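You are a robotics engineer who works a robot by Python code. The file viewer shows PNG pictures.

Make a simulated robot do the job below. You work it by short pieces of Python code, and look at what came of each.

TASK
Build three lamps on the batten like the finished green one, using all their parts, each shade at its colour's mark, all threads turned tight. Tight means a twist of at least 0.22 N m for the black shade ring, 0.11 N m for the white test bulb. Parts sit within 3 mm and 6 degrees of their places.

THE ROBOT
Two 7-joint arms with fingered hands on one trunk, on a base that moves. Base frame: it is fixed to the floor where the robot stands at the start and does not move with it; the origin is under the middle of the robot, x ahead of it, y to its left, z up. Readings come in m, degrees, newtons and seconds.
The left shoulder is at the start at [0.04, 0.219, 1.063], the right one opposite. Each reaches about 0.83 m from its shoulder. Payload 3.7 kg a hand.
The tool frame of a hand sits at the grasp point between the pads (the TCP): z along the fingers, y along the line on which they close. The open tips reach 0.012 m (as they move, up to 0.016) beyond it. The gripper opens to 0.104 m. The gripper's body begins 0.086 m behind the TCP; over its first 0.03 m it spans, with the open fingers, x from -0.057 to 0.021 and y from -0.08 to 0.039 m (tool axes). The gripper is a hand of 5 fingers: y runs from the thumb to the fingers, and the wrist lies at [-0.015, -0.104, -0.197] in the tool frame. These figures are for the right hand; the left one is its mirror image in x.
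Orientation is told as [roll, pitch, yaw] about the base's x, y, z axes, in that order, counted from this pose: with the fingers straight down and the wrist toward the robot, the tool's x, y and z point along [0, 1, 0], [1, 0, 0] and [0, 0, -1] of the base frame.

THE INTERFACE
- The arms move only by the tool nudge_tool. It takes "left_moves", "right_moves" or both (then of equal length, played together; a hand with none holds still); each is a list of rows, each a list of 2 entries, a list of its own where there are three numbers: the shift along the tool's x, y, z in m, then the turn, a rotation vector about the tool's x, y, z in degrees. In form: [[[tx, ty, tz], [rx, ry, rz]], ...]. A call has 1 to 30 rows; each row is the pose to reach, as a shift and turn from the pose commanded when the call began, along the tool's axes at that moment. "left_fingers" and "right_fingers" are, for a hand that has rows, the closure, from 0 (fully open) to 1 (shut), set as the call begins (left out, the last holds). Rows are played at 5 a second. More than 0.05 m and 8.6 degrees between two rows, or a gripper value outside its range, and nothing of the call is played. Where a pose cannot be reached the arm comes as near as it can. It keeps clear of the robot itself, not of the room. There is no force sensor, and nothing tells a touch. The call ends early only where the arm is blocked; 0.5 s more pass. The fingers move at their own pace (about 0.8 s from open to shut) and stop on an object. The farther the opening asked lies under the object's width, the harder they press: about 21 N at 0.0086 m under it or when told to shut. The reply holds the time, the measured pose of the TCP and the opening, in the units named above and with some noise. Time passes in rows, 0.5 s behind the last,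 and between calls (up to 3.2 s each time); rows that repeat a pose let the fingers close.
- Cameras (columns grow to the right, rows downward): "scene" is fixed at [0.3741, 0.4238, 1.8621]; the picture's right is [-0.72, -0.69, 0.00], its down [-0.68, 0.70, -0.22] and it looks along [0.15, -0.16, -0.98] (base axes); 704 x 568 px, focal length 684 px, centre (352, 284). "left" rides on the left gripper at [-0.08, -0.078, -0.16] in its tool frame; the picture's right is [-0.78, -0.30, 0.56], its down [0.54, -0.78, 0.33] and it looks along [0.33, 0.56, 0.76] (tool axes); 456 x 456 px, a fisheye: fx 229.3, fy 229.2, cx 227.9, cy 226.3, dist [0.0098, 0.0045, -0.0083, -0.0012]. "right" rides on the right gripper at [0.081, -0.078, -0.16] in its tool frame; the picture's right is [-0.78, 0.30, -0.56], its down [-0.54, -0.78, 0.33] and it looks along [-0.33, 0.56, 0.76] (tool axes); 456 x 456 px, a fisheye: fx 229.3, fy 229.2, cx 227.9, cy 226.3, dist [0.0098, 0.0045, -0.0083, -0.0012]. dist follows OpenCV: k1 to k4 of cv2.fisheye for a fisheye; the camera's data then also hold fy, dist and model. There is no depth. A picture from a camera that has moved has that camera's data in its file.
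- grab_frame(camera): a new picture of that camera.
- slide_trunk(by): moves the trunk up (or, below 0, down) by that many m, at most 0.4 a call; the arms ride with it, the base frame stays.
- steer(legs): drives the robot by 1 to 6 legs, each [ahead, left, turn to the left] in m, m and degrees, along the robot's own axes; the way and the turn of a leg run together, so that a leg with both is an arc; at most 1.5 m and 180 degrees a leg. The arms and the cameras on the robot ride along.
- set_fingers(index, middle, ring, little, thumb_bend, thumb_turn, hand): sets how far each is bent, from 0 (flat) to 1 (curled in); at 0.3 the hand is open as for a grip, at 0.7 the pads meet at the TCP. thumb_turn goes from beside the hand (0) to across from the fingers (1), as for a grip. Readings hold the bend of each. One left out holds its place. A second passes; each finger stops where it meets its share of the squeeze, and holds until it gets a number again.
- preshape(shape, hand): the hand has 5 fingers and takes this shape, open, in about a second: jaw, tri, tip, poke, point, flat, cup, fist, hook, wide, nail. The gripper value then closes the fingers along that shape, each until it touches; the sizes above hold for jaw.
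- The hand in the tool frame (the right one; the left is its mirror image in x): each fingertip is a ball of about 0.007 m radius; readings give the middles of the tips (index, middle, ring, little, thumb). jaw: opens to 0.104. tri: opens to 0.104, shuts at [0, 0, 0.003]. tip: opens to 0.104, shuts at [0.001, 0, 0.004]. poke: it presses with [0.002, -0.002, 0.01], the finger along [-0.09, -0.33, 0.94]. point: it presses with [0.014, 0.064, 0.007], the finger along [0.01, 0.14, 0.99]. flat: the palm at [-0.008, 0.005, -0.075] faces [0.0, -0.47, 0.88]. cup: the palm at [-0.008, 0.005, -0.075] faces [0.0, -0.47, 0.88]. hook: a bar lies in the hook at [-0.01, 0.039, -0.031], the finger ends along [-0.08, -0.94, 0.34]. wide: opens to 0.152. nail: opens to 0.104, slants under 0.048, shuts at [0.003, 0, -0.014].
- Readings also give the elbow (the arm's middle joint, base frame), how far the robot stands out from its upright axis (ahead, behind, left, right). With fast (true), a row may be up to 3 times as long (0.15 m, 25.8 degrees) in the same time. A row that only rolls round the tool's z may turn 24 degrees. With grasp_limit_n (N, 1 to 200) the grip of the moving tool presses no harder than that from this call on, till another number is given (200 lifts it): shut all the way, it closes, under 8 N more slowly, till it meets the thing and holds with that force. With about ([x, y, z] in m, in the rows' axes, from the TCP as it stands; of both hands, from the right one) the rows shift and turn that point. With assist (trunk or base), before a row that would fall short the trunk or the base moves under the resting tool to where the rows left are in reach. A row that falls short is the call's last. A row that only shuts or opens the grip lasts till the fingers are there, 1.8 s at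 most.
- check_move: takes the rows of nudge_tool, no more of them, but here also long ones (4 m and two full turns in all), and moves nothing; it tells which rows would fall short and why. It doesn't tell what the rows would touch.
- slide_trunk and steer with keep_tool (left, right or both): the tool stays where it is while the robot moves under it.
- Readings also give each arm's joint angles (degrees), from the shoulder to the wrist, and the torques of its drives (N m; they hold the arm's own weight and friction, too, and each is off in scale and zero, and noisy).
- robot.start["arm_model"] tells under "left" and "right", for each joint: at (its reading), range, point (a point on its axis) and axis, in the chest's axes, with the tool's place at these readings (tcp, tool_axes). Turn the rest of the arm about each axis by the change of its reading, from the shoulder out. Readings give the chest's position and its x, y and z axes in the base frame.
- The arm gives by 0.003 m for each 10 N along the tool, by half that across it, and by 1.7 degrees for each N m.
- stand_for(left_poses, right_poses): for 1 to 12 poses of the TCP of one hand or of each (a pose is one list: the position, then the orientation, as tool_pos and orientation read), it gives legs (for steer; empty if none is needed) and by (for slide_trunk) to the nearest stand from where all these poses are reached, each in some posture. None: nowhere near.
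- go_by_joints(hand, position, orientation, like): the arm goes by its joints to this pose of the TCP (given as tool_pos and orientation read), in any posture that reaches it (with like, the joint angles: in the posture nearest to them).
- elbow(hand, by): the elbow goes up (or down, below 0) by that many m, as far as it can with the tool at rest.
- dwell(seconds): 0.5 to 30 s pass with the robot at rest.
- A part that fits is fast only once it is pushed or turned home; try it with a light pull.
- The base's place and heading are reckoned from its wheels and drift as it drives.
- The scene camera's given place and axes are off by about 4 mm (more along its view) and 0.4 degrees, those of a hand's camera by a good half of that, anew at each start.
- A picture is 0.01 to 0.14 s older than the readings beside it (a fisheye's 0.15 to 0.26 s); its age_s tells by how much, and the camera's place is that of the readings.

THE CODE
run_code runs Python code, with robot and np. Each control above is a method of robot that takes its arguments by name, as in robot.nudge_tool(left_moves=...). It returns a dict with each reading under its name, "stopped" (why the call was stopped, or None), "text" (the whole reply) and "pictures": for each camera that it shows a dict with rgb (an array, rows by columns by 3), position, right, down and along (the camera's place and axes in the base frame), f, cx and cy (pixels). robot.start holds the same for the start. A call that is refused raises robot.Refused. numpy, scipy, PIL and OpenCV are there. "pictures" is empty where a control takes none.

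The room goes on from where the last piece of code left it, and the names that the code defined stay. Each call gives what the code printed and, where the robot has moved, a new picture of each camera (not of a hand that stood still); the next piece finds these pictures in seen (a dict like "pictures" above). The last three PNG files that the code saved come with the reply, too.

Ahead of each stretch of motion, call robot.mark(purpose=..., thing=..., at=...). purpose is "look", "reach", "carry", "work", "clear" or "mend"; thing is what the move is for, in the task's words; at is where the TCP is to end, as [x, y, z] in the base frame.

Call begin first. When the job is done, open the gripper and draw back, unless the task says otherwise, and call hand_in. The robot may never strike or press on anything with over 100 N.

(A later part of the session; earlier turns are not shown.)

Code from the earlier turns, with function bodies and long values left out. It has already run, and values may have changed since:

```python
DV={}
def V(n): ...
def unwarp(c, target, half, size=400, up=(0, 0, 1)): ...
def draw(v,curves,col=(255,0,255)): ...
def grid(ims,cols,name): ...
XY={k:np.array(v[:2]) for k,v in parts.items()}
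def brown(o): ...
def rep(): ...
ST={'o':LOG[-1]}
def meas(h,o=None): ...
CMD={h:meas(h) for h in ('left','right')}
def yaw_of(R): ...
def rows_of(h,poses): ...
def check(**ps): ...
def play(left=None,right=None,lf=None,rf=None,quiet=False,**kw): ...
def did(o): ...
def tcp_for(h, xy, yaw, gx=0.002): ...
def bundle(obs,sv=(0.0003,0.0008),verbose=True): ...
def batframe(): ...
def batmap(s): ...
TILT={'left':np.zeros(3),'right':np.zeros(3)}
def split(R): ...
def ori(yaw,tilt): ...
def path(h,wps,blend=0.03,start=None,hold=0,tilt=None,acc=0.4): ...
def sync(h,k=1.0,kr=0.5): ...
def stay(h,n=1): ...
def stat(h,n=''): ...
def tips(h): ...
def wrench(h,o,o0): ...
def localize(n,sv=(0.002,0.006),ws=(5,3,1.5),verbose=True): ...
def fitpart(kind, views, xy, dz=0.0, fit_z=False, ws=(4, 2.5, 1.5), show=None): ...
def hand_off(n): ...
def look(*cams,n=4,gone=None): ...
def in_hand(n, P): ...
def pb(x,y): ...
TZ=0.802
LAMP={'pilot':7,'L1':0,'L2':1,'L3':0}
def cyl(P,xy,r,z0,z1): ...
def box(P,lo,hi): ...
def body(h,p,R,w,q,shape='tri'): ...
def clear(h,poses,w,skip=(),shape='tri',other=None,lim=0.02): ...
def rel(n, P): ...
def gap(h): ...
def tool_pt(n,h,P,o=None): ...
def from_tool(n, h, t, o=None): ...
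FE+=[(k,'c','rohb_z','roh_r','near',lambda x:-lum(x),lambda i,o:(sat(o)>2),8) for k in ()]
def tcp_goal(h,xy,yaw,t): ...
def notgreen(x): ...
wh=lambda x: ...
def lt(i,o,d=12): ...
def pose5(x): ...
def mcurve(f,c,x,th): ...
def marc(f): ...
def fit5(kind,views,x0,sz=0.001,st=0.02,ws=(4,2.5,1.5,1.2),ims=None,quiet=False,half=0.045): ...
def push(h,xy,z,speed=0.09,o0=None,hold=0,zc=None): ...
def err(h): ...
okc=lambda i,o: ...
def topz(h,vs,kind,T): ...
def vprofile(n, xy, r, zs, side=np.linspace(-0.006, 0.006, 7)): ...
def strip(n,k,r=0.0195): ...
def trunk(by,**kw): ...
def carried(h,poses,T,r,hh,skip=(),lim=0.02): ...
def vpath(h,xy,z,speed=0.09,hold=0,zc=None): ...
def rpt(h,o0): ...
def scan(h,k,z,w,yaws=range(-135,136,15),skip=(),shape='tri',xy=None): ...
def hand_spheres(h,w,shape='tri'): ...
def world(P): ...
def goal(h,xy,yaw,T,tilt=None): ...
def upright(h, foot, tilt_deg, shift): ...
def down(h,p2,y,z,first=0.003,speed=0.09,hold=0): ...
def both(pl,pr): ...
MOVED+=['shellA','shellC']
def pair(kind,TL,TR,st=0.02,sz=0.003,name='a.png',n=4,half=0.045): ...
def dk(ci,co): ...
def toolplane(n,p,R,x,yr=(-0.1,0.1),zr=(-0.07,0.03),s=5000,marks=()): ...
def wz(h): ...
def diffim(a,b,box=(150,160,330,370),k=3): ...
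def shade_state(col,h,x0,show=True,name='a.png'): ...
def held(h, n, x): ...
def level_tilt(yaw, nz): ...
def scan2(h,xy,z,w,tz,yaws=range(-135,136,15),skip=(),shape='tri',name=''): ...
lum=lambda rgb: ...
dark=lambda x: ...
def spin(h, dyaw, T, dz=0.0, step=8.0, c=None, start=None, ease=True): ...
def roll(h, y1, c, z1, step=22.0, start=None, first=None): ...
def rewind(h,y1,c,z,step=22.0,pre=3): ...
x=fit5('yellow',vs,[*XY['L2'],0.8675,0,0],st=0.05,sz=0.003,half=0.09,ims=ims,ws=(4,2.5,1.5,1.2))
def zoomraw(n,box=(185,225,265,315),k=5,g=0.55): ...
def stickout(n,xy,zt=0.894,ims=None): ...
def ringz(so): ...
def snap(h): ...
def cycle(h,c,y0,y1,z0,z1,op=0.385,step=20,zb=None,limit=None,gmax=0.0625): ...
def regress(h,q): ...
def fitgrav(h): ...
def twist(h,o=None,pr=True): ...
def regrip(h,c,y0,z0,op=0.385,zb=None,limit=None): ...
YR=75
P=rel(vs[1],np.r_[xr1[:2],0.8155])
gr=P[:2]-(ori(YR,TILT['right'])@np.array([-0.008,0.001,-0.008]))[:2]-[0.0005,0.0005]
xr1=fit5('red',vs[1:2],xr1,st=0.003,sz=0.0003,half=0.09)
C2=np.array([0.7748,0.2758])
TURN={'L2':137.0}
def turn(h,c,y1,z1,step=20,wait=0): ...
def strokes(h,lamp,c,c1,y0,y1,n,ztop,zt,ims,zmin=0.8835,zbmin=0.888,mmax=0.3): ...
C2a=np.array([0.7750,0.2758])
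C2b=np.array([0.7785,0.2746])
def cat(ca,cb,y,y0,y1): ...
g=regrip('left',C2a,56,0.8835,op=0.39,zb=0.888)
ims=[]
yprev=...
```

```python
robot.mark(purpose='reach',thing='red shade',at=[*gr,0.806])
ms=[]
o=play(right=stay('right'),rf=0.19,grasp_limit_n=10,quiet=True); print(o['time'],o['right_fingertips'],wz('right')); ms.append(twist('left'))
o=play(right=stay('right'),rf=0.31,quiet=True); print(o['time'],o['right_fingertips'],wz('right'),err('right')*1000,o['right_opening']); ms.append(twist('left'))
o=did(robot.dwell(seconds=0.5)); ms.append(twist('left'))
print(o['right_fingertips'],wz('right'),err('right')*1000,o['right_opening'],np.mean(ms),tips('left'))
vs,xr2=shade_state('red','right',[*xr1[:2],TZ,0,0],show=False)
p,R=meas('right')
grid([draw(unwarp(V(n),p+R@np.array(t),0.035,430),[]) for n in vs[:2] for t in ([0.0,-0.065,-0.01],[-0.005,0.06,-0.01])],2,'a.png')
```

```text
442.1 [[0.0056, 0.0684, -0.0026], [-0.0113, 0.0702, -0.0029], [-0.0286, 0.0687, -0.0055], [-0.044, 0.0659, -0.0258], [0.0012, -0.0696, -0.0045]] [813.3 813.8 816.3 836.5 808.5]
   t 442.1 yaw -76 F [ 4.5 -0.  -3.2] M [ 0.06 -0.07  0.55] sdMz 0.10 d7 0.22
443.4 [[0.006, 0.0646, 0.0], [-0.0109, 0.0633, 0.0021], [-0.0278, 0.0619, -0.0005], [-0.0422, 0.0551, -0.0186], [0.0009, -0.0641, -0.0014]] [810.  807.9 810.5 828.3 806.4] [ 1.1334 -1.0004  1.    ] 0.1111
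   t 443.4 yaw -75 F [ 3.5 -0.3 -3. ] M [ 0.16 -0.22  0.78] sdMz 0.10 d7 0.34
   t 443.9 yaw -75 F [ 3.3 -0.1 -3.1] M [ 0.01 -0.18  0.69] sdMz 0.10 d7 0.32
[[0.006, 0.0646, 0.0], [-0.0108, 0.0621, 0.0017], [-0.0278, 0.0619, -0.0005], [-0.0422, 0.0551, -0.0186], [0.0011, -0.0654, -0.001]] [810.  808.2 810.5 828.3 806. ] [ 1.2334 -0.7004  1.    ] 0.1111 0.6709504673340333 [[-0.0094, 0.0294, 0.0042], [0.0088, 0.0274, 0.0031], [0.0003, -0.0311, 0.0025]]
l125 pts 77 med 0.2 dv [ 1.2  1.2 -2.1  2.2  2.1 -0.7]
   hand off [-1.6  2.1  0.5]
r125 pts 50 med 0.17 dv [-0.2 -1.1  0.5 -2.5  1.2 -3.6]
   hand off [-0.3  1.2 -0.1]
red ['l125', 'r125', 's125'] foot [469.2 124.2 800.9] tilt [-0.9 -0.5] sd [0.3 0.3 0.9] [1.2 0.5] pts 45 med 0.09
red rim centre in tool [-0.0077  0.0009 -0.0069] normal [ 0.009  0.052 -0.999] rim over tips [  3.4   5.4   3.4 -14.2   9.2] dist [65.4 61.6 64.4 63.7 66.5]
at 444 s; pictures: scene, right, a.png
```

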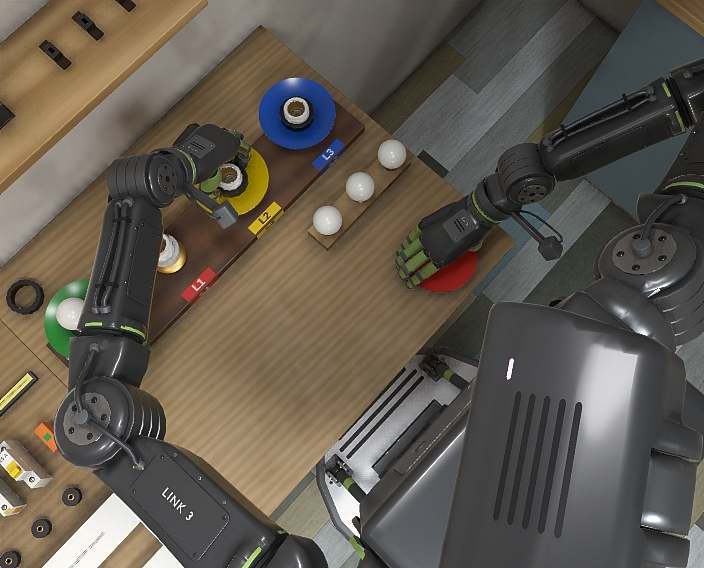

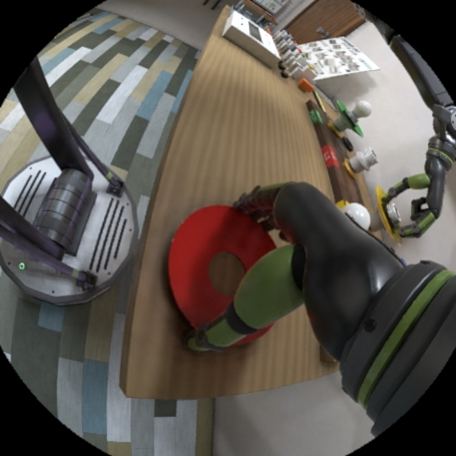

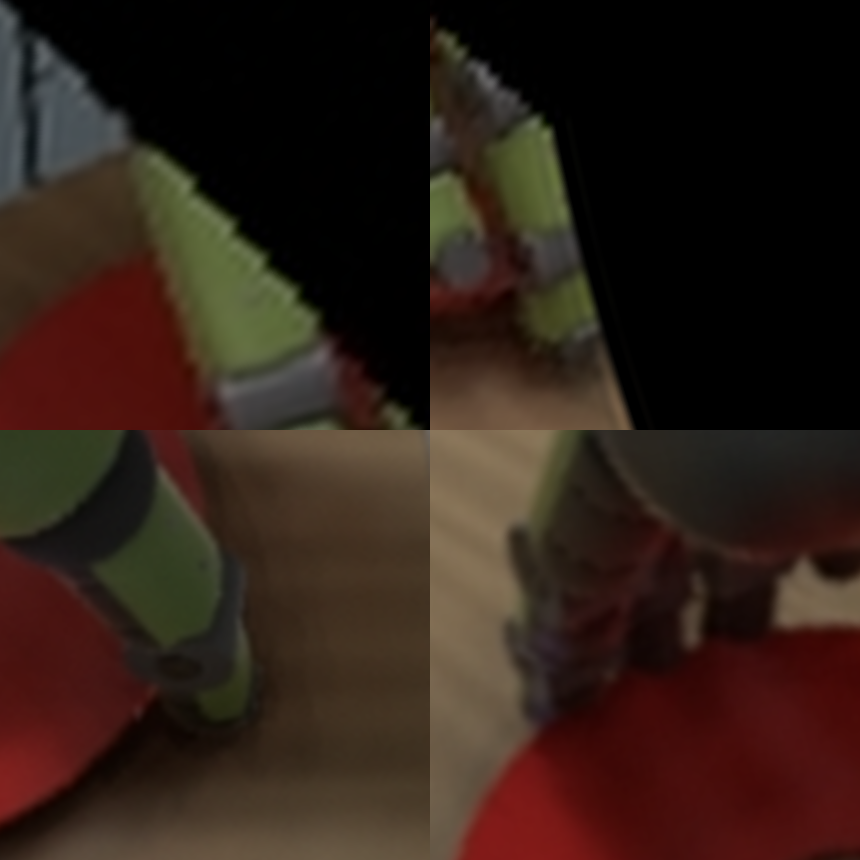

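```python
LAMP['L2']=6
sp=hand_spheres('left',0.064); print(np.round(sp,3).tolist())
for y in (35,40,45,50,55,60):
    for t in (-1.3,2.0):
        g=goal('left',XY['ringC'],y,np.array([0,0.001,0.008]),tilt=np.array([t,0,0]))
        pl=path('left',[(0.80,0.40,0.95,0),(g[0]-0.01,g[1]-0.03,0.93,y),(*g,0.9,y),(*g,0.812,y)],tilt=[t,0,0])
        print(y,t,end=' '); clear('left',pl[-5:],0.064,lim=0.03,skip=('ringC',))
```

```text
[[-0.009, 0.04, 0.004, 0.007], [-0.009, 0.047, -0.008, 0.008], [-0.012, 0.041, -0.028, 0.008], [0.009, 0.04, 0.004, 0.007], [0.009, 0.049, -0.008, 0.008], [0.012, 0.056, -0.032, 0.008], [-0.013, 0.03, -0.078, 0.012], [0.007, 0.03, -0.078, 0.012], [0.027, 0.03, -0.078, 0.012], [0.047, 0.03, -0.078, 0.012], [0.035, 0.0, -0.095, 0.024], [-0.0, 0.0, -0.095, 0.024], [0.033, -0.035, -0.115, 0.025], [-0.0, -0.035, -0.115, 0.025], [0.015, -0.06, -0.14, 0.04], [0.015, -0.104, -0.197, 0.052], [-0.0, -0.033, -0.07, 0.019], [-0.0, -0.042, -0.045, 0.012], [-0.0, -0.047, -0.014, 0.009], [-0.0, -0.04, 0.003, 0.007], [0.027, 0.022, -0.036, 0.01], [0.042, 0.017, -0.048, 0.01], [0.025, -0.007, -0.055, 0.008], [-0.086, -0.086, -0.172, 0.03], [-0.04, -0.09, -0.175, 0.015]]
35 -1.3 left 5 rows; near: {'wall': (17, 1, 1), 'shelf': (6, 0, 23), 'pilot': (4, 4, 15)} ik 0.0 q [70, 26, -92, 49, 43, -56, 79]
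35 2.0 left 5 rows; near: {'wall': (16, 1, 1), 'shelf': (-4, 0, 23), 'pilot': (11, 4, 15)} ik 0.0 q [71, 24, -94, 45, 50, -55, 74]
40 -1.3 left 5 rows; near: {'wall': (19, 1, 1), 'shelf': (-5, 0, 23), 'pilot': (4, 4, 15)} ik 0.0 q [69, 24, -91, 47, 42, -59, 83]
40 2.0 left 5 rows; near: {'wall': (18, 1, 1), 'shelf': (-14, 0, 23), 'pilot': (12, 4, 15)} ik 0.0 q [71, 23, -93, 43, 49, -57, 78]
45 -1.3 left 5 rows; near: {'wall': (21, 1, 1), 'shelf': (-11, 0, 23), 'pilot': (6, 4, 15)} ik 0.0 q [69, 22, -91, 44, 41, -62, 86]
45 2.0 left 5 rows; near: {'wall': (20, 1, 1), 'shelf': (-19, 0, 23), 'pilot': (13, 4, 15)} ik 0.0 q [71, 21, -92, 40, 48, -60, 82]
50 -1.3 left 5 rows; near: {'wall': (23, 1, 1), 'shelf': (-18, 0, 23), 'pilot': (9, 4, 15)} ik 0.0 q [69, 19, -90, 40, 41, -64, 89]
50 2.0 left 5 rows; near: {'wall': (22, 1, 1), 'shelf': (-23, 0, 23), 'pilot': (16, 4, 15)} ik 0.0 q [71, 18, -92, 37, 48, -63, 85]
55 -1.3 left 5 rows; near: {'wall': (21, 1, 23), 'shelf': (-16, 0, 23), 'pilot': (13, 4, 14)} ik 0.0 q [69, 16, -89, 36, 41, -66, 91]
55 2.0 left 5 rows; near: {'wall': (15, 1, 23), 'shelf': (-21, 0, 23), 'pilot': (19, 4, 14)} ik 0.0 q [70, 15, -90, 32, 47, -65, 87]
60 -1.3 left 5 rows; near: {'wall': (11, 1, 23), 'shelf': (-14, 0, 23), 'pilot': (17, 4, 14)} ik 0.0 q [69, 13, -88, 29, 41, -68, 92]
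60 2.0 left 5 rows; near: {'wall': (5, 1, 23), 'shelf': (-17, 0, 23), 'pilot': (22, 4, 14)} ik 0.0 q [70, 12, -89, 26, 47, -66, 89]
at 444 s; pictures: none, as the robot has not moved
```

```python
cl=CMD['left'][0]; yl=split(CMD['left'][1])[0]
a=(np.r_[cl[:2],0.888],CMD['left'][1])
def toC(y,t,zend=0.8115):
    g=goal('left',XY['ringC'],y,np.array([0,0.002,0.008]),tilt=np.array([t,0,0]))
    return g,path('left',[(cl[0],cl[1],0.925,-70,0.6,0.02),(0.81,0.37,0.925,-15,1.0,0.04),(0.865,0.48,0.912,5,0.8,0.04),(g[0]-0.004,g[1]-0.012,0.895,y,0.6,0.025),(*g,0.85,y,0.3,0.01),(*g,zend,y,0.2)],tilt=[t,0,0],start=a)
for y in (15,20,25,30):
    for t in (-1.0,1.0):
        g,pl=toC(y,t); print(y,t,end=' '); clear('left',pl,0.064,lim=0.03,skip=('ringC','L2'))
```

```text
15 -1.0 left 26 rows; near: {'wall': (10, 22, 5), 'shelf': (30, 14, 15), 'pilot': (7, 25, 15), 'L1': (14, 10, 19)} ik 0.0 q [72, 31, -98, 53, 52, -41, 60]
15 1.0 left 26 rows; near: {'wall': (8, 22, 5), 'shelf': (23, 14, 15), 'pilot': (12, 25, 15), 'L1': (14, 10, 19)} ik 0.0 q [72, 30, -98, 50, 57, -42, 56]
20 -1.0 left 26 rows; near: {'wall': (12, 22, 5), 'shelf': (29, 15, 15), 'pilot': (5, 25, 15), 'L1': (14, 10, 19)} ik 0.0 q [72, 30, -98, 53, 50, -44, 67]
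20 1.0 left 26 rows; near: {'wall': (11, 22, 5), 'shelf': (23, 15, 15), 'pilot': (10, 25, 15), 'L1': (14, 10, 19)} ik 0.0 q [72, 29, -98, 50, 54, -45, 63]
25 -1.0 left 26 rows; near: {'wall': (15, 22, 5), 'shelf': (28, 15, 15), 'pilot': (4, 25, 15), 'L1': (14, 10, 19)} ik 0.0 q [72, 29, -98, 52, 48, -48, 72]
25 1.0 left 26 rows; near: {'wall': (13, 22, 5), 'shelf': (21, 15, 15), 'pilot': (8, 25, 15), 'L1': (14, 10, 19)} ik 0.0 q [72, 28, -98, 49, 53, -48, 68]
30 -1.0 left 26 rows; near: {'wall': (16, 22, 1), 'shelf': (25, 17, 23), 'pilot': (4, 25, 15), 'L1': (13, 10, 19)} ik 0.0 q [72, 27, -98, 51, 47, -51, 77]
30 1.0 left 26 rows; near: {'wall': (16, 22, 1), 'shelf': (19, 17, 23), 'pilot': (8, 25, 15), 'L1': (14, 10, 19)} ik 0.0 q [73, 26, -98, 48, 51, -51, 73]
at 444 s; pictures: none, as the robot has not moved
```

```python
YL=25; TILT['left']=np.array([0.0,0,0])
gl=goal('left',XY['ringC'],YL,np.array([0,0.002,0.008]))
pl=[a,a]+path('left',[(cl[0],cl[1],0.927,-70,0.6,0.02),(0.81,0.37,0.928,-15,1.0,0.04),(0.865,0.48,0.912,5,0.8,0.04),(gl[0]-0.004,gl[1]-0.012,0.895,YL,0.6,0.025),(*gl,0.84,YL,0.3)],start=a)
clear('left',pl,0.064,lim=0.03,skip=('L2',))
pr=path('right',[(*CMD['right'][0][:2],0.817,YR,0.05)],acc=0.1)
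robot.mark(purpose='reach',thing='black shade ring',at=[*gl,0.8115])
play(left=pl,right=pr,lf=0.375); print(ST['o']['right_fingertips'])
vs,xr3=shade_state('red','right',[*xr2[:2],TZ+0.009,0,0],show=True,name='b.png')
ims=[]
xc=fitpart('ringC',vs[:1],XY['ringC'],show=ims); print('ring in tool',tool_pt(vs[0],'left',np.r_[xc[:2],TZ]).round(4))
ims.append(draw(unwarp(V(vs[1]),np.r_[0.79,0.59,0.96],0.14,430),[]))
grid(ims,2,'a.png')
```

```text
left 24 rows; near: {'wall': (14, 23, 5), 'shelf': (25, 17, 15), 'ringC': (18, 23, 3), 'pilot': (13, 20, 18), 'L1': (15, 12, 19)} ik 0.0 q [75, 31, -98, 55, 51, -51, 70]
t 449.3 rows 24 left [0.8908, 0.6238, 0.8406] yaw 24.9 lean [ 0.1 -0.1] err [0.  0.4 0.6] open 0.067 q [76, 30, -98, 56, 52, -51, 70] tq [15.06, 3.35, 4.2, 0.2, -0.68, 0.11, 0.04] chest z 1.2127
t 449.3 rows 24 right [0.4592, 0.127, 0.8161] yaw 75.0 lean [-3.  -0.2] err [-1.   1.3 -0.9] open 0.1109 q [48, 81, -97, 130, 73, -22, -33] tq [5.56, 5.75, 3.75, 3.32, 0.18, 0.9, -0.07] chest z 1.2127
[[0.006, 0.0646, 0.0], [-0.0108, 0.0634, 0.0016], [-0.0278, 0.0619, -0.0005], [-0.0422, 0.0551, -0.0186], [0.0005, -0.0637, -0.0004]]
l126 pts 14 med 0.17 dv [-1.2  0.3  0.9 -1.1 -3.5 -0.6]
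   hand off [-0.   1.5 -0.1]
r126 pts 54 med 0.17 dv [-0.2 -2.   0.6 -2.8  1.5 -4.9]
   hand off [-0.5  2.   0.2]
red ['l126', 'r126', 's126'] foot [470.  126.7 808.8] tilt [-0.7 -4.5] sd [0.2 0.4 2.5] [2.4 1.5] pts 43 med 0.08
red rim centre in tool [-0.0099  0.0012 -0.0057] normal [ 0.075  0.044 -0.996] rim over tips [  1.7   4.6   3.8 -12.8   7.3] dist [65.6 62.4 63.3 62.8 65.6]
ringC ['l126'] [892.6 625.4   0. ] pts 21 med 0.21
ring in tool [-0.0013  0.0017  0.0388]
at 449 s; pictures: scene, right, left, b.png, a.png
```

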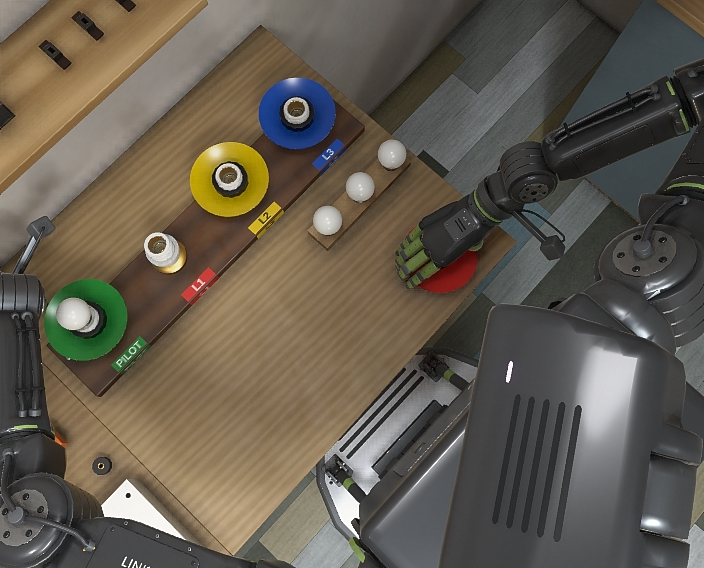

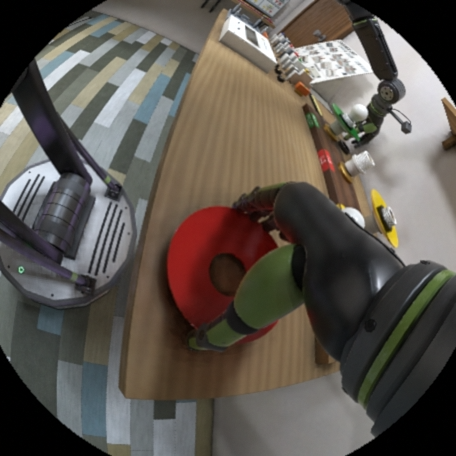

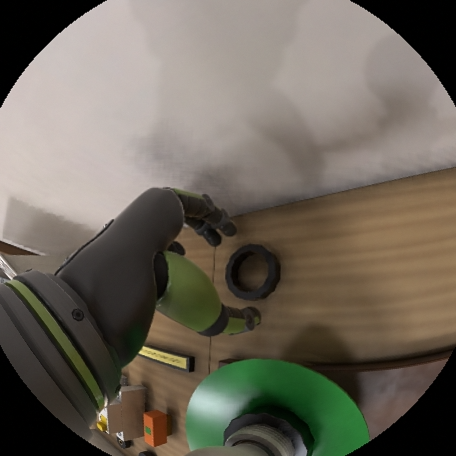

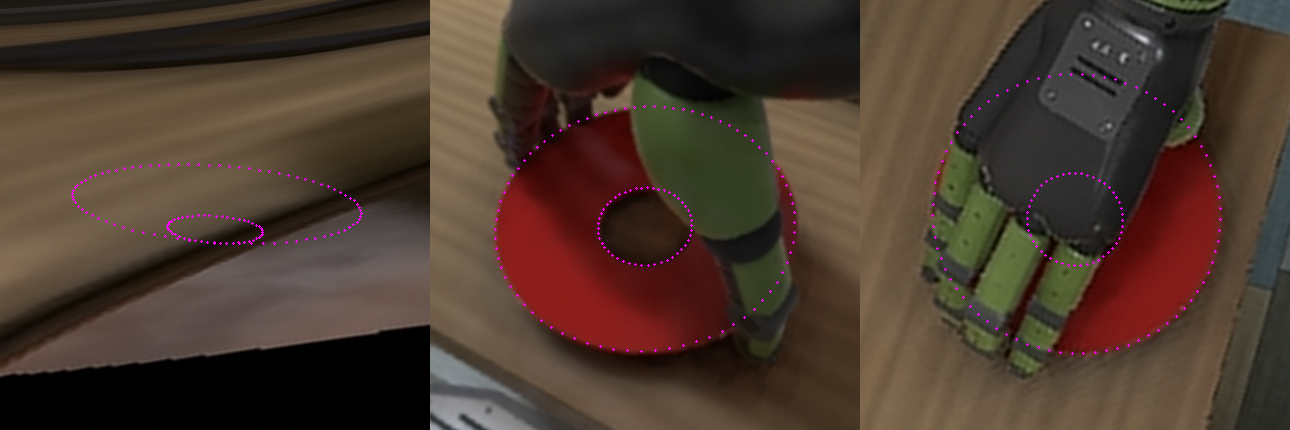

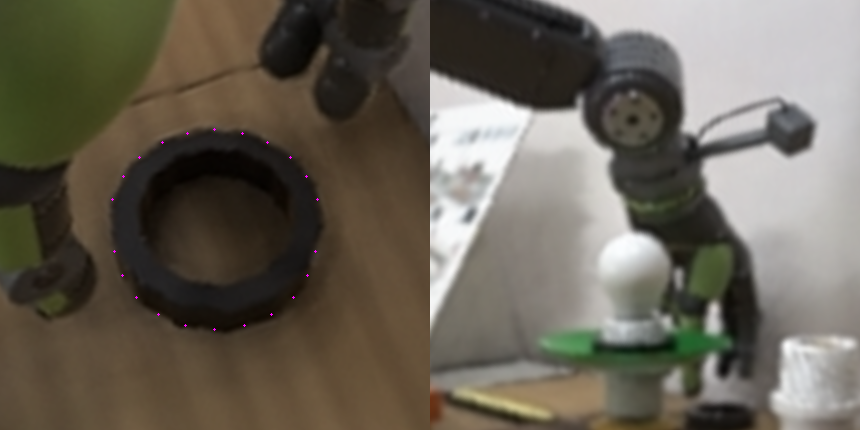

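```python
MOVED.append('red')
TR,NR=held('right',vs[1],xr3); print(TR.round(4),NR.round(3)); NR=np.array([0.075,0.05,-0.996])
gl=CMD['left'][0][:2]+[0.0003,-0.0005]
pl=path('left',[(*gl,0.8108,YL,0.18)])
cr=CMD['right'][0]
def toL1(y):
    t=level_tilt(y,NR); TILT['right']=t; g=goal('right',XY['L1'],y,TR); zh=0.903-(ori(y,t)@TR)[2]
    return g,zh,path('right',[(cr[0]+0.015,cr[1]+0.04,0.88,70,0.45,0.04),(0.60,0.30,0.925,40,0.7,0.05),(g[0]-0.03,g[1]-0.012,0.925,y+2,0.7,0.03),(*g,zh,y,0.3)],acc=0.2)
for y in (-20,-10,0,10,20):
    g,zh,pr=toL1(y); print(y,end=' '); clear('right',pr,0.104,lim=0.045,shape='jaw',other=pl); 
carried('right',pr,TR,0.06,0.0135,lim=0.04)
```

```text
[-0.0109  0.0007  0.0078] [ 0.075  0.044 -0.996]
-20 right 25 rows; near: {'bulbA': (29, 6, 9), 'L1': (23, 19, 0), 'L2': (32, 16, 9), 'other arm': (25, 24, 29)} ik 0.0 q [63, -8, -74, 68, 18, -92, 88]
-10 right 23 rows; near: {'bulbA': (29, 6, 9), 'L1': (22, 19, 0), 'L2': (33, 15, 9), 'other arm': (41, 22, 29)} ik 0.0 q [63, -4, -75, 73, 20, -87, 81]
0 right 22 rows; near: {'bulbA': (30, 6, 9), 'L1': (21, 18, 3), 'L2': (34, 14, 9), 'other arm': (40, 21, 2)} ik 0.0 q [63, 0, -75, 77, 24, -81, 74]
10 right 21 rows; near: {'bulbA': (29, 6, 9), 'L1': (19, 17, 3), 'L2': (36, 13, 9), 'other arm': (31, 20, 2)} ik 0.0 q [64, 3, -76, 79, 28, -74, 65]
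20 right 21 rows; near: {'bulbA': (29, 6, 9), 'L1': (19, 17, 3), 'L2': (38, 13, 9), 'other arm': (25, 20, 2)} ik 0.0 q [65, 6, -76, 80, 34, -67, 55]
  load near: {'bulbA': (19, 7), 'pilot': (35, 20), 'L1': (8, 20), 'L2': (34, 20)}
at 449 s; pictures: none, as the robot has not moved
```

```python
YR=-5; t=level_tilt(YR,NR); TILT['right']=t; gr=goal('right',XY['L1'],YR,TR); zh=0.903-(ori(YR,t)@TR)[2]
pr=path('right',[(cr[0]+0.012,cr[1]+0.04,0.89,72,0.45,0.04),(0.59,0.31,0.927,38,0.7,0.05),(gr[0]-0.03,gr[1]-0.012,0.925,YR+2,0.7,0.03),(*gr,zh,YR,0.3)],acc=0.2)
clear('right',pr,0.104,lim=0.045,shape='jaw',other=pl); carried('right',pr,TR,0.06,0.0135,lim=0.04); print(check(**both(pl,pr))[:60])
```

```text
right 23 rows; near: {'bulbA': (39, 7, 9), 'L1': (22, 19, 0), 'L2': (36, 15, 9), 'other arm': (44, 22, 2)} ik 0.0 q [63, -2, -75, 75, 22, -84, 78]
  load near: {'bulbA': (26, 8), 'pilot': (35, 22), 'L1': (8, 22), 'L2': (34, 22)}
every row is in reach
left fingertips at the last pose, as n
at 449 s; pictures: scene
```

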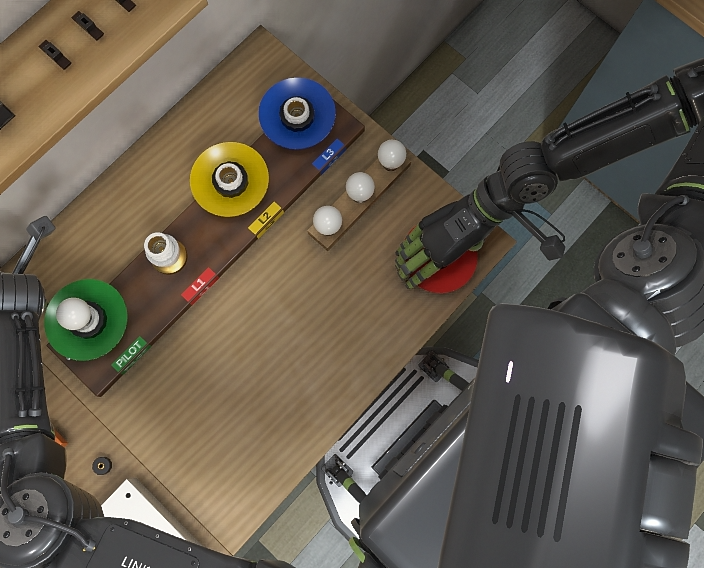

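```python
robot.mark(purpose='carry',thing='red shade',at=[*gr,zh])
play(left=pl,right=pr); print(ST['o']['right_fingertips'],wz('left'))
o=play(left=stay('left'),lf=1.0,grasp_limit_n=15,quiet=True); print(tips('left'),gap('left'),wz('left')); oR=o
vs=look('left','right','scene'); ims=[]
P=from_tool(vs[1],'right',TR); print(P)
x=fit5('red',vs,[*P,0,0],st=0.06,sz=0.003,half=0.09,ims=ims,ws=(6,4,2.5,1.5,1.2)); print(held('right',vs[1],x))
s=fit5('shell',vs[1:2],[*XY['L1'],0.8612,0,0],st=0.005,sz=0.0005,ims=ims,ws=(2.5,1.5,1.2))
xc=fitpart('ringC',vs[:1],XY['ringC']-[0.003,0.0015],show=ims); print('ring in tool',tool_pt(vs[0],'left',np.r_[xc[:2],TZ]).round(4))
grid(ims,3,'a.png')
```

```text
t 454.9 rows 23 left [0.8907, 0.6242, 0.8122] yaw 24.9 lean [-0.1 -0. ] err [-0.4  1.3  1.4] open 0.0665 q [73, 28, -98, 52, 50, -48, 70] tq [13.37, 3.23, 3.58, -0.14, -0.28, 0.07, -0.03] chest z 1.2109
t 454.9 rows 23 right [0.7698, 0.4342, 0.913] yaw -5.0 lean [-2.9  4.6] err [-0.2  0.7  1.5] open 0.1116 q [64, -1, -75, 77, 23, -84, 78] tq [16.24, -3.19, 4.9, 2.9, -0.82, 0.3, -0.06] chest z 1.2109
[[0.0075, 0.0627, -0.0002], [-0.0108, 0.0634, 0.0016], [-0.0278, 0.0619, -0.0005], [-0.0422, 0.0551, -0.0186], [0.0006, -0.0643, -0.0004]] [808.3 808.3 867.2 874.5 809.2]
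[[-0.0084, 0.0296, 0.0042], [0.0082, 0.0288, 0.0046], [0.0001, -0.0341, 0.0034]] (np.float64(0.0633), np.float64(-0.002449999999999999)) [808.1 807.7 867.3 874.5 808.9]
Traceback (most recent call last):
  File "code182", line 4, in <module>
    vs=look('left','right','scene'); ims=[]
  File "code28", line 16, in look
    if cam!='scene': localize(nm); print('   hand off',(hand_off(nm)*1000).round(1))
                     ~~~~~~~~^^^^
  File "code24", line 7, in localize
    c=V(n); P=np.vstack([curve(o[0],c,XY,DIM,o[1]) for o in ob]); e=np.vstack([o[2] for o in ob]); nn=np.vstack([o[3] for o in ob])
              ~~~~~~~~~^^^^^^^^^^^^^^^^^^^^^^^^^^^^^^^^^^^^^^^^^
ValueError: need at least one array to concatenate
at 456 s; pictures: scene, right, left
```

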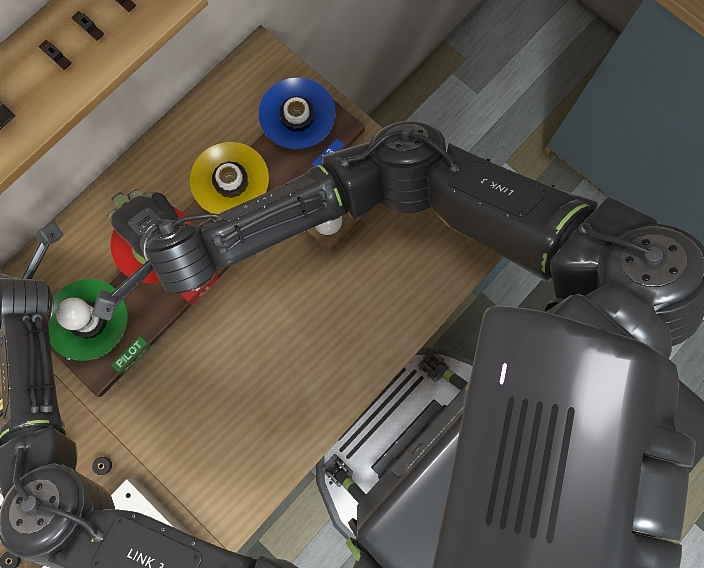

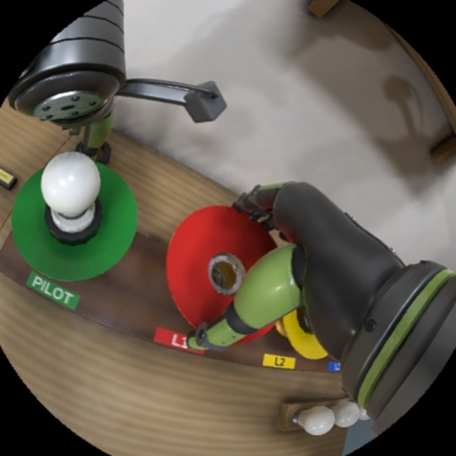

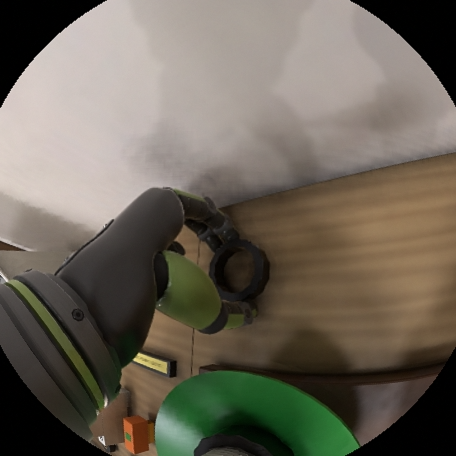

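```python
_localize=localize
def localize(n,**k):
    try: return _localize(n,**k)
    except ValueError:
        DV[n]=np.zeros(6); print(n,'not localised')
vs=look('right','scene'); ims=[]
P=from_tool(vs[0],'right',TR); print(P)
x=fit5('red',vs,[*P,0,0],st=0.06,sz=0.003,half=0.09,ims=ims,ws=(6,4,2.5,1.5,1.2)); print(held('right',vs[0],x))
s=fit5('shell',vs[:1],[*XY['L1'],0.8612,0,0],st=0.005,sz=0.0005,ims=ims,ws=(2.5,1.5,1.2))
grid(ims,3,'a.png')
```

```text
r128 pts 115 med 0.18 dv [ 0.2  0.9 -1.   1.8  1.  -0.5]
   hand off [-1.2 -0.2  0.5]
[0.7688 0.4232 0.9046]
red ['r128', 's128'] foot [769.3 425.8 904.7] tilt [ 1.2 -1.9] sd [0.2 0.2 0.4] [0.5 0.5] pts 89 med 0.13
(array([-0.0082,  0.0009,  0.0079]), array([ 0.0552,  0.019 , -0.9983]))
shell ['r128'] foot [771.9 424.2 861.1] tilt [0. 0.] sd [0.3 0.3 0.5] [0.3 0.3] pts 50 med 0.23
at 456 s; pictures: a.png
```

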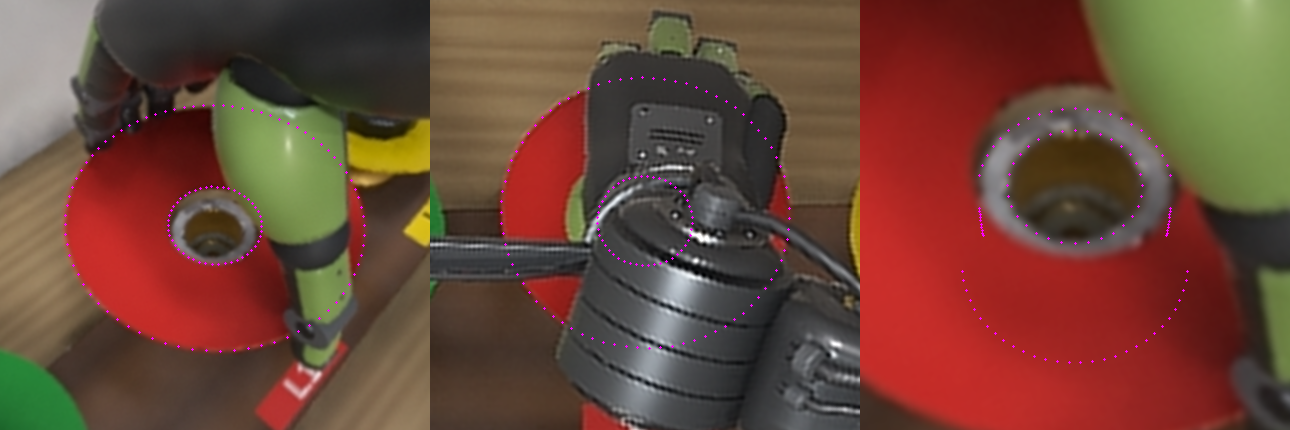

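```python
TR,NR=held('right',vs[0],x)
p2,y2=upright('right',x[:3],np.degrees(x[3:])*0.7,(s[:2]-x[:2])*0.95); print(p2,y2,TILT['right'],CMD['right'][0])
play(right=down('right',p2,y2,p2[2]-0.0065,first=0.003,speed=0.07),quiet=True); rpt('right',oR); print(ST['o']['right_fingertips'],gap('left'))
vs=look('right','scene'); ims=[]
P=from_tool(vs[0],'right',TR); print(P)
x=fit5('red',vs,[*P,0,0],st=0.06,sz=0.002,half=0.09,ims=ims,ws=(4,2.5,1.5,1.2)); print(held('right',vs[0],x))
s=fit5('shell',vs[:1],[*XY['L1'],0.8612,0,0],st=0.005,sz=0.0005,ims=ims,ws=(2.5,1.5,1.2))
grid(ims,3,'a.png')
```

```text
[0.7726 0.4321 0.9114] -5.024277833605371 [-1.5992  3.369  -0.    ] [0.77   0.4335 0.9115]
  right t 457.3 at [0.773, 0.4314, 0.9041] err [ 0.4 -0.7 -0.8] lean [-2.   3.4] F [ 3.   2.  -0.8] gap [ 0.1272 -0.0007]
[[0.0075, 0.0627, -0.0002], [-0.0095, 0.0632, 0.0019], [-0.0278, 0.0619, -0.0005], [-0.0422, 0.0551, -0.0186], [0.0006, -0.0643, -0.0004]] (np.float64(0.06075), np.float64(-0.0017249999999999974))
r129 pts 120 med 0.18 dv [-0.1  1.1 -1.7  2.4  0.7  1.5]
   hand off [-1.8  0.2  0.8]
[0.7722 0.4238 0.8967]
red ['r129', 's129'] foot [772.2 424.4 898.3] tilt [ 0.5 -1. ] sd [0.2 0.2 0.4] [0.5 0.5] pts 84 med 0.1
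(array([-0.0076,  0.001 ,  0.0064]), array([ 0.0486,  0.0179, -0.9987]))
shell ['r129'] foot [772. 424. 861.] tilt [0. 0.] sd [0.3 0.4 0.5] [0.3 0.3] pts 47 med 0.31
at 457 s; pictures: scene, right, left, a.png
```

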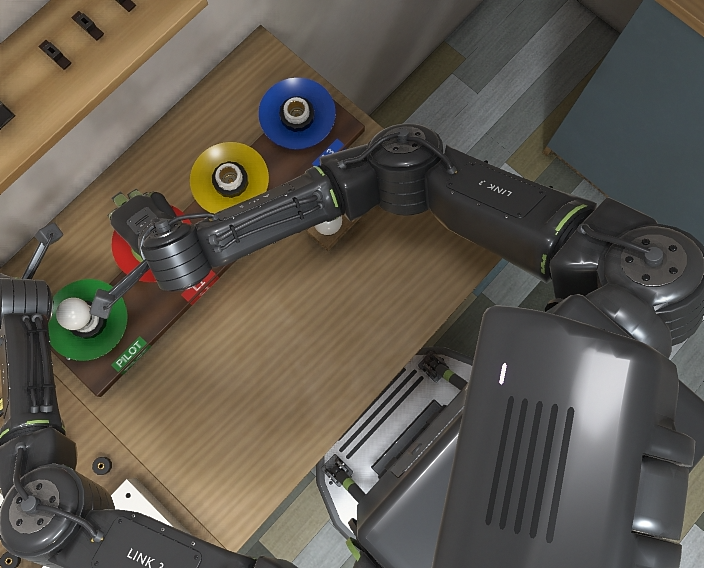

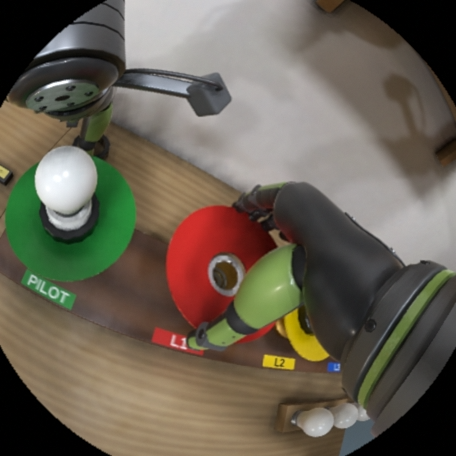

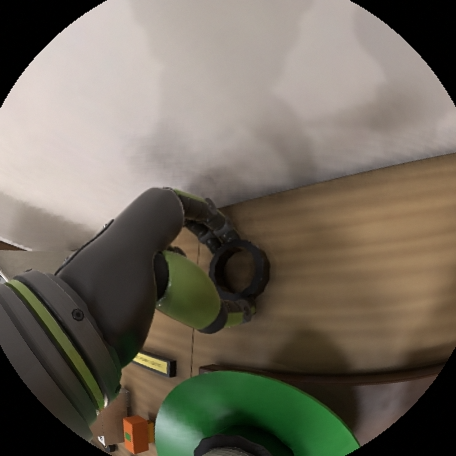

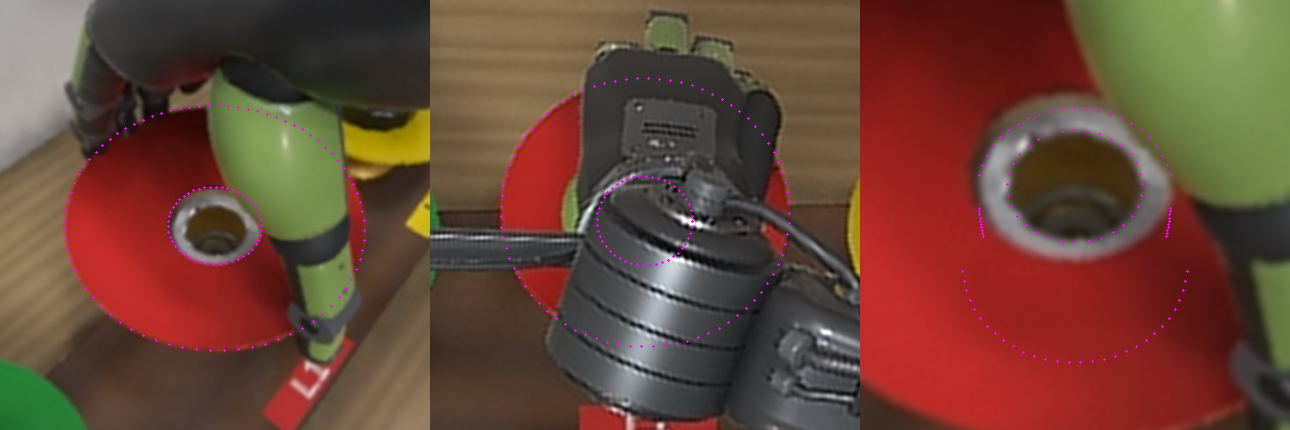

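```python
gr=CMD['right'][0][:2]+[-0.0002,-0.0002]
play(right=vpath('right',gr,0.895,0.06),quiet=True); e=rpt('right',oR)
vs=look('right'); P=from_tool(vs[0],'right',np.array([-0.008,0.001,0.007]))
x=fit5('red',vs,[*P,0,0],st=0.03,sz=0.002,half=0.09,ws=(4,2.5,1.5,1.2)); print(held('right',vs[0],x))
if e<0.002 and x[2]<0.8915:
    play(right=vpath('right',gr,0.874,0.12),quiet=True); rpt('right',oR)
vs=look('right','scene'); ims=[]
x=fit5('red',vs,[*XY['L1'],0.8675,0,0],st=0.03,sz=0.003,half=0.09,ims=ims,ws=(4,2.5,1.5,1.2)); print(held('right',vs[0],x))
grid(ims,2,'a.png')
```

```text
right t 458.5 at [0.7725, 0.4312, 0.8965] err [ 0.1 -0.7  1.5] lean [-1.9  3.5] F [ 1.2  0.7 -0.1] gap [ 0.1272 -0.0007]
r130 pts 108 med 0.17 dv [ 0.4 -0.2  0.4  1.4  1.9  2.7]
   hand off [ 0.5 -0.4  0. ]
red ['r130'] foot [772.1 424.6 889.2] tilt [ 0.3 -0.8] sd [0.3 0.3 0.4] [0.7 0.5] pts 53 med 0.11
(array([-0.0066, -0.0009,  0.0071]), array([ 0.0544,  0.0197, -0.9983]))
  right t 459.9 at [0.7726, 0.4321, 0.8746] err [0.2 0.2 0.6] lean [-2.   3.5] F [-0.9 -1.1  3. ] gap [ 0.1272 -0.0007]
r131 pts 87 med 0.21 dv [ 0.4  0.   0.2  4.3 -0.8  0.8]
   hand off [ 0.2 -0.4  0. ]
red ['r131', 's131'] foot [771.4 424.3 868.5] tilt [-0.3 -0.9] sd [0.3 0.3 0.4] [0.8 0.5] pts 72 med 0.11
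(array([-0.0084, -0.0017,  0.0057]), array([ 0.0647,  0.0193, -0.9977]))
at 460 s; pictures: scene, right, a.png
```

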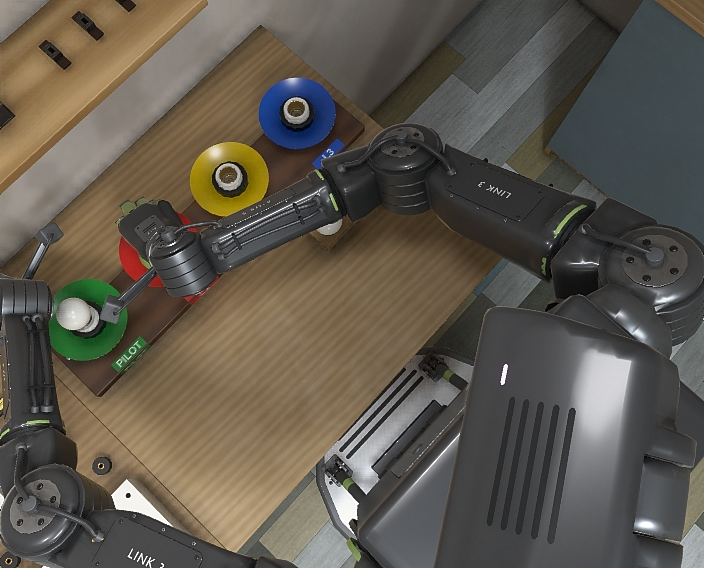

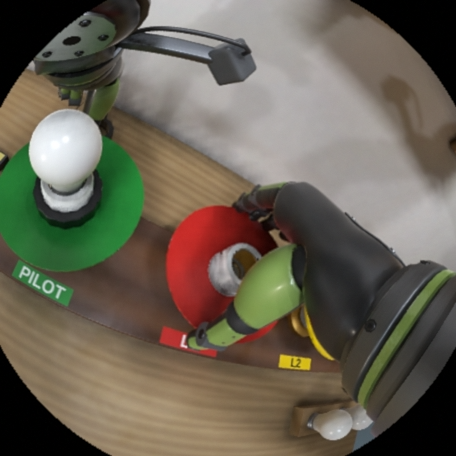

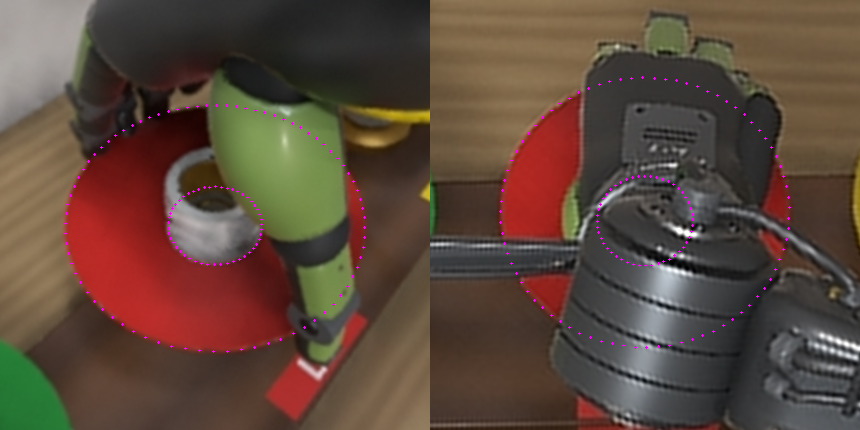

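```python
LAMP['L1']=5; MOVED.append('ringC')
YR=10; TILT['right']=np.array([0.,0,0]); cr=CMD['right'][0]
gr=goal('right',XY['bulbC'],YR,np.array([0,0.001,0.003]))
pr=path('right',[(cr[0],cr[1],0.93,-5,0.6,0.02),(0.66,0.27,0.94,3,1.0,0.05),(*gr,0.91,YR,0.8)])
clear('right',pr,0.104,lim=0.045,shape='jaw'); print(check(right=pr)[:60])
cl=CMD['left'][0]; TL=np.array([-0.0005,-0.0015,0.0102]); TILT['left']=np.zeros(3)
for YL in (60,75,90):
    gl=goal('left',XY['L1'],YL,TL); zh=0.903+0.0102
    pl=path('left',[(cl[0],cl[1],0.84,25,0.15,0.01),(cl[0]-0.002,cl[1]-0.008,0.897,24,0.5,0.02),(0.865,0.48,0.915,8,0.8,0.04),(gl[0]+0.012,gl[1]+0.008,0.93,35,0.9,0.02),(*gl,0.925,YL-8,1.0,0.005),(*gl,zh,YL,0.5)],acc=0.25)
    clear('left',pl,0.05,lim=0.04,other=pr[-1:]); print(YL,check(left=pl)[:200].split('\n')[0])
carried('left',pl,TL,0.027,0.012,lim=0.04)
```

```text
right 15 rows; near: {'bulbC': (44, 14, 0), 'L1': (-8, 0, 3), 'L2': (30, 4, 9), 'L3': (32, 10, 9), 'other arm': (37, 0, 29)} ik 0.0 q [55, 76, -75, 130, 41, -57, 56]
every row is in reach
right fingertips at the last pose, as 
left 21 rows; near: {'wall': (16, 0, 5), 'shelf': (22, 8, 15), 'batten': (40, 0, 18), 'pilot': (10, 0, 15), 'L1': (11, 20, 19)} ik 0.0 q [80, 12, -94, 76, 51, -104, 124]
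60 left hand would fall short: row 14, 15, 16, 17, 18, 19, 20, 21 (row 14: the arm would meet the other arm; short by 0.024 m and 7.0 degrees; the last pose is in reach with the trunk moved by -0.05 m; w
left 23 rows; near: {'wall': (16, 0, 5), 'shelf': (22, 19, 23), 'batten': (40, 0, 18), 'pilot': (10, 0, 15), 'L1': (12, 22, 19)} ik 0.0 q [79, 7, -91, 67, 54, -109, 133]
75 left hand would fall short: row 14, 15, 16, 17, 18, 19, 20, 21, 22, 23 (row 14: the arm would meet the other arm; short by 0.024 m and 7.0 degrees; the last pose is in reach with the trunk moved by -0
left 25 rows; near: {'wall': (16, 0, 5), 'shelf': (15, 19, 23), 'batten': (40, 0, 18), 'pilot': (10, 0, 15), 'L1': (12, 24, 19)} ik 0.0 q [80, 2, -92, 56, 61, -112, 142]
90 left hand would fall short: row 14, 15, 16, 17, 18, 19, 20, 21, 22, 23, 24, 25 (row 14: the arm would meet the other arm; short by 0.025 m and 7.0 degrees; another posture of the arm reaches the last 
  load near: {'pilot': (27, 8), 'L1': (8, 24)}
at 460 s; pictures: scene
```

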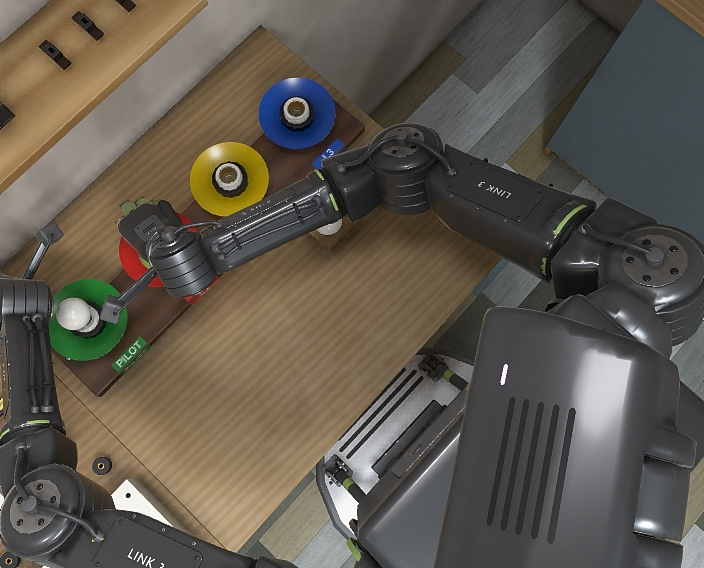

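```python
robot.mark(purpose='clear',thing='red shade',at=[cr[0],cr[1],0.93])
play(right=stay('right'),rf=0.1,quiet=True); print(ST['o']['right_fingertips'])
robot.mark(purpose='reach',thing='white test bulb',at=[*gr,0.863])
play(right=pr)
o=did(robot.preshape(shape='tri',hand='right'))
vs=look('right','scene'); ims=[]
x=fit5('red',vs,[*XY['L1'],0.8675,0,0],st=0.03,sz=0.003,half=0.09,ws=(4,2.5,1.5,1.2))
xb=fitpart('bulbC',vs,XY['bulbC'],fit_z=0.002,show=ims); print(tool_pt(vs[0],'right',np.r_[xb[:2],0.860]).round(4))
print([(f[0],)+tuple(f[1:5])+(f[7],) for f in FE if f[0]=='bulbC'])
grid(ims,2,'a.png')
YL=75; gl=goal('left',XY['L1'],YL,TL); zh=0.9132
pl=path('left',[(cl[0],cl[1],0.84,25,0.15,0.01),(cl[0]-0.002,cl[1]-0.008,0.897,24,0.5,0.02),(0.865,0.48,0.915,8,0.8,0.04),(gl[0]+0.012,gl[1]+0.008,0.925,35,0.9,0.02),(*gl,0.92,YL-8,1.0,0.005),(*gl,zh,YL,0.5)],acc=0.25)
clear('left',pl,0.05,lim=0.04); print(check(left=pl)[:200].split('\n')[0])
```

```text
[[0.0062, 0.0742, -0.0075], [-0.0107, 0.0756, -0.0071], [-0.0284, 0.0758, -0.0113], [-0.0441, 0.0721, -0.0311], [-0.0005, -0.0762, -0.0079]]
t 465.0 rows 15 right [0.6271, 0.0674, 0.9098] yaw 9.6 lean [-0.1  0.3] err [ 0.1  0.5 -0.2] open 0.1374 q [55, 76, -75, 130, 41, -56, 56] tq [8.08, 3.98, 5.62, 1.89, -0.6, 0.45, 0.0] chest z 1.2116
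r132 pts 94 med 0.13 dv [-0.9 -1.6  0.4  1.3 -0.5  1.1]
   hand off [ 0.9  1.6 -0.3]
red ['r132', 's132'] foot [771.6 424.4 868.1] tilt [ 0.4 -0.8] sd [0.2 0.2 0.4] [0.4 0.3] pts 166 med 0.11
bulbC ['r132', 's132'] [630.2  68.3  -0.1] pts 34 med 0.11
[-0.0017  0.0017  0.0495]
[('bulbC', 's', 'bu_z', 'bu_r', 'far', 24)]
left 23 rows; near: {'wall': (16, 0, 5), 'shelf': (22, 8, 15), 'batten': (40, 0, 18), 'pilot': (10, 0, 15), 'L1': (12, 22, 19)} ik 0.0 q [79, 7, -93, 67, 56, -108, 133]
every row is in reach
at 466 s; pictures: scene, right, a.png
```

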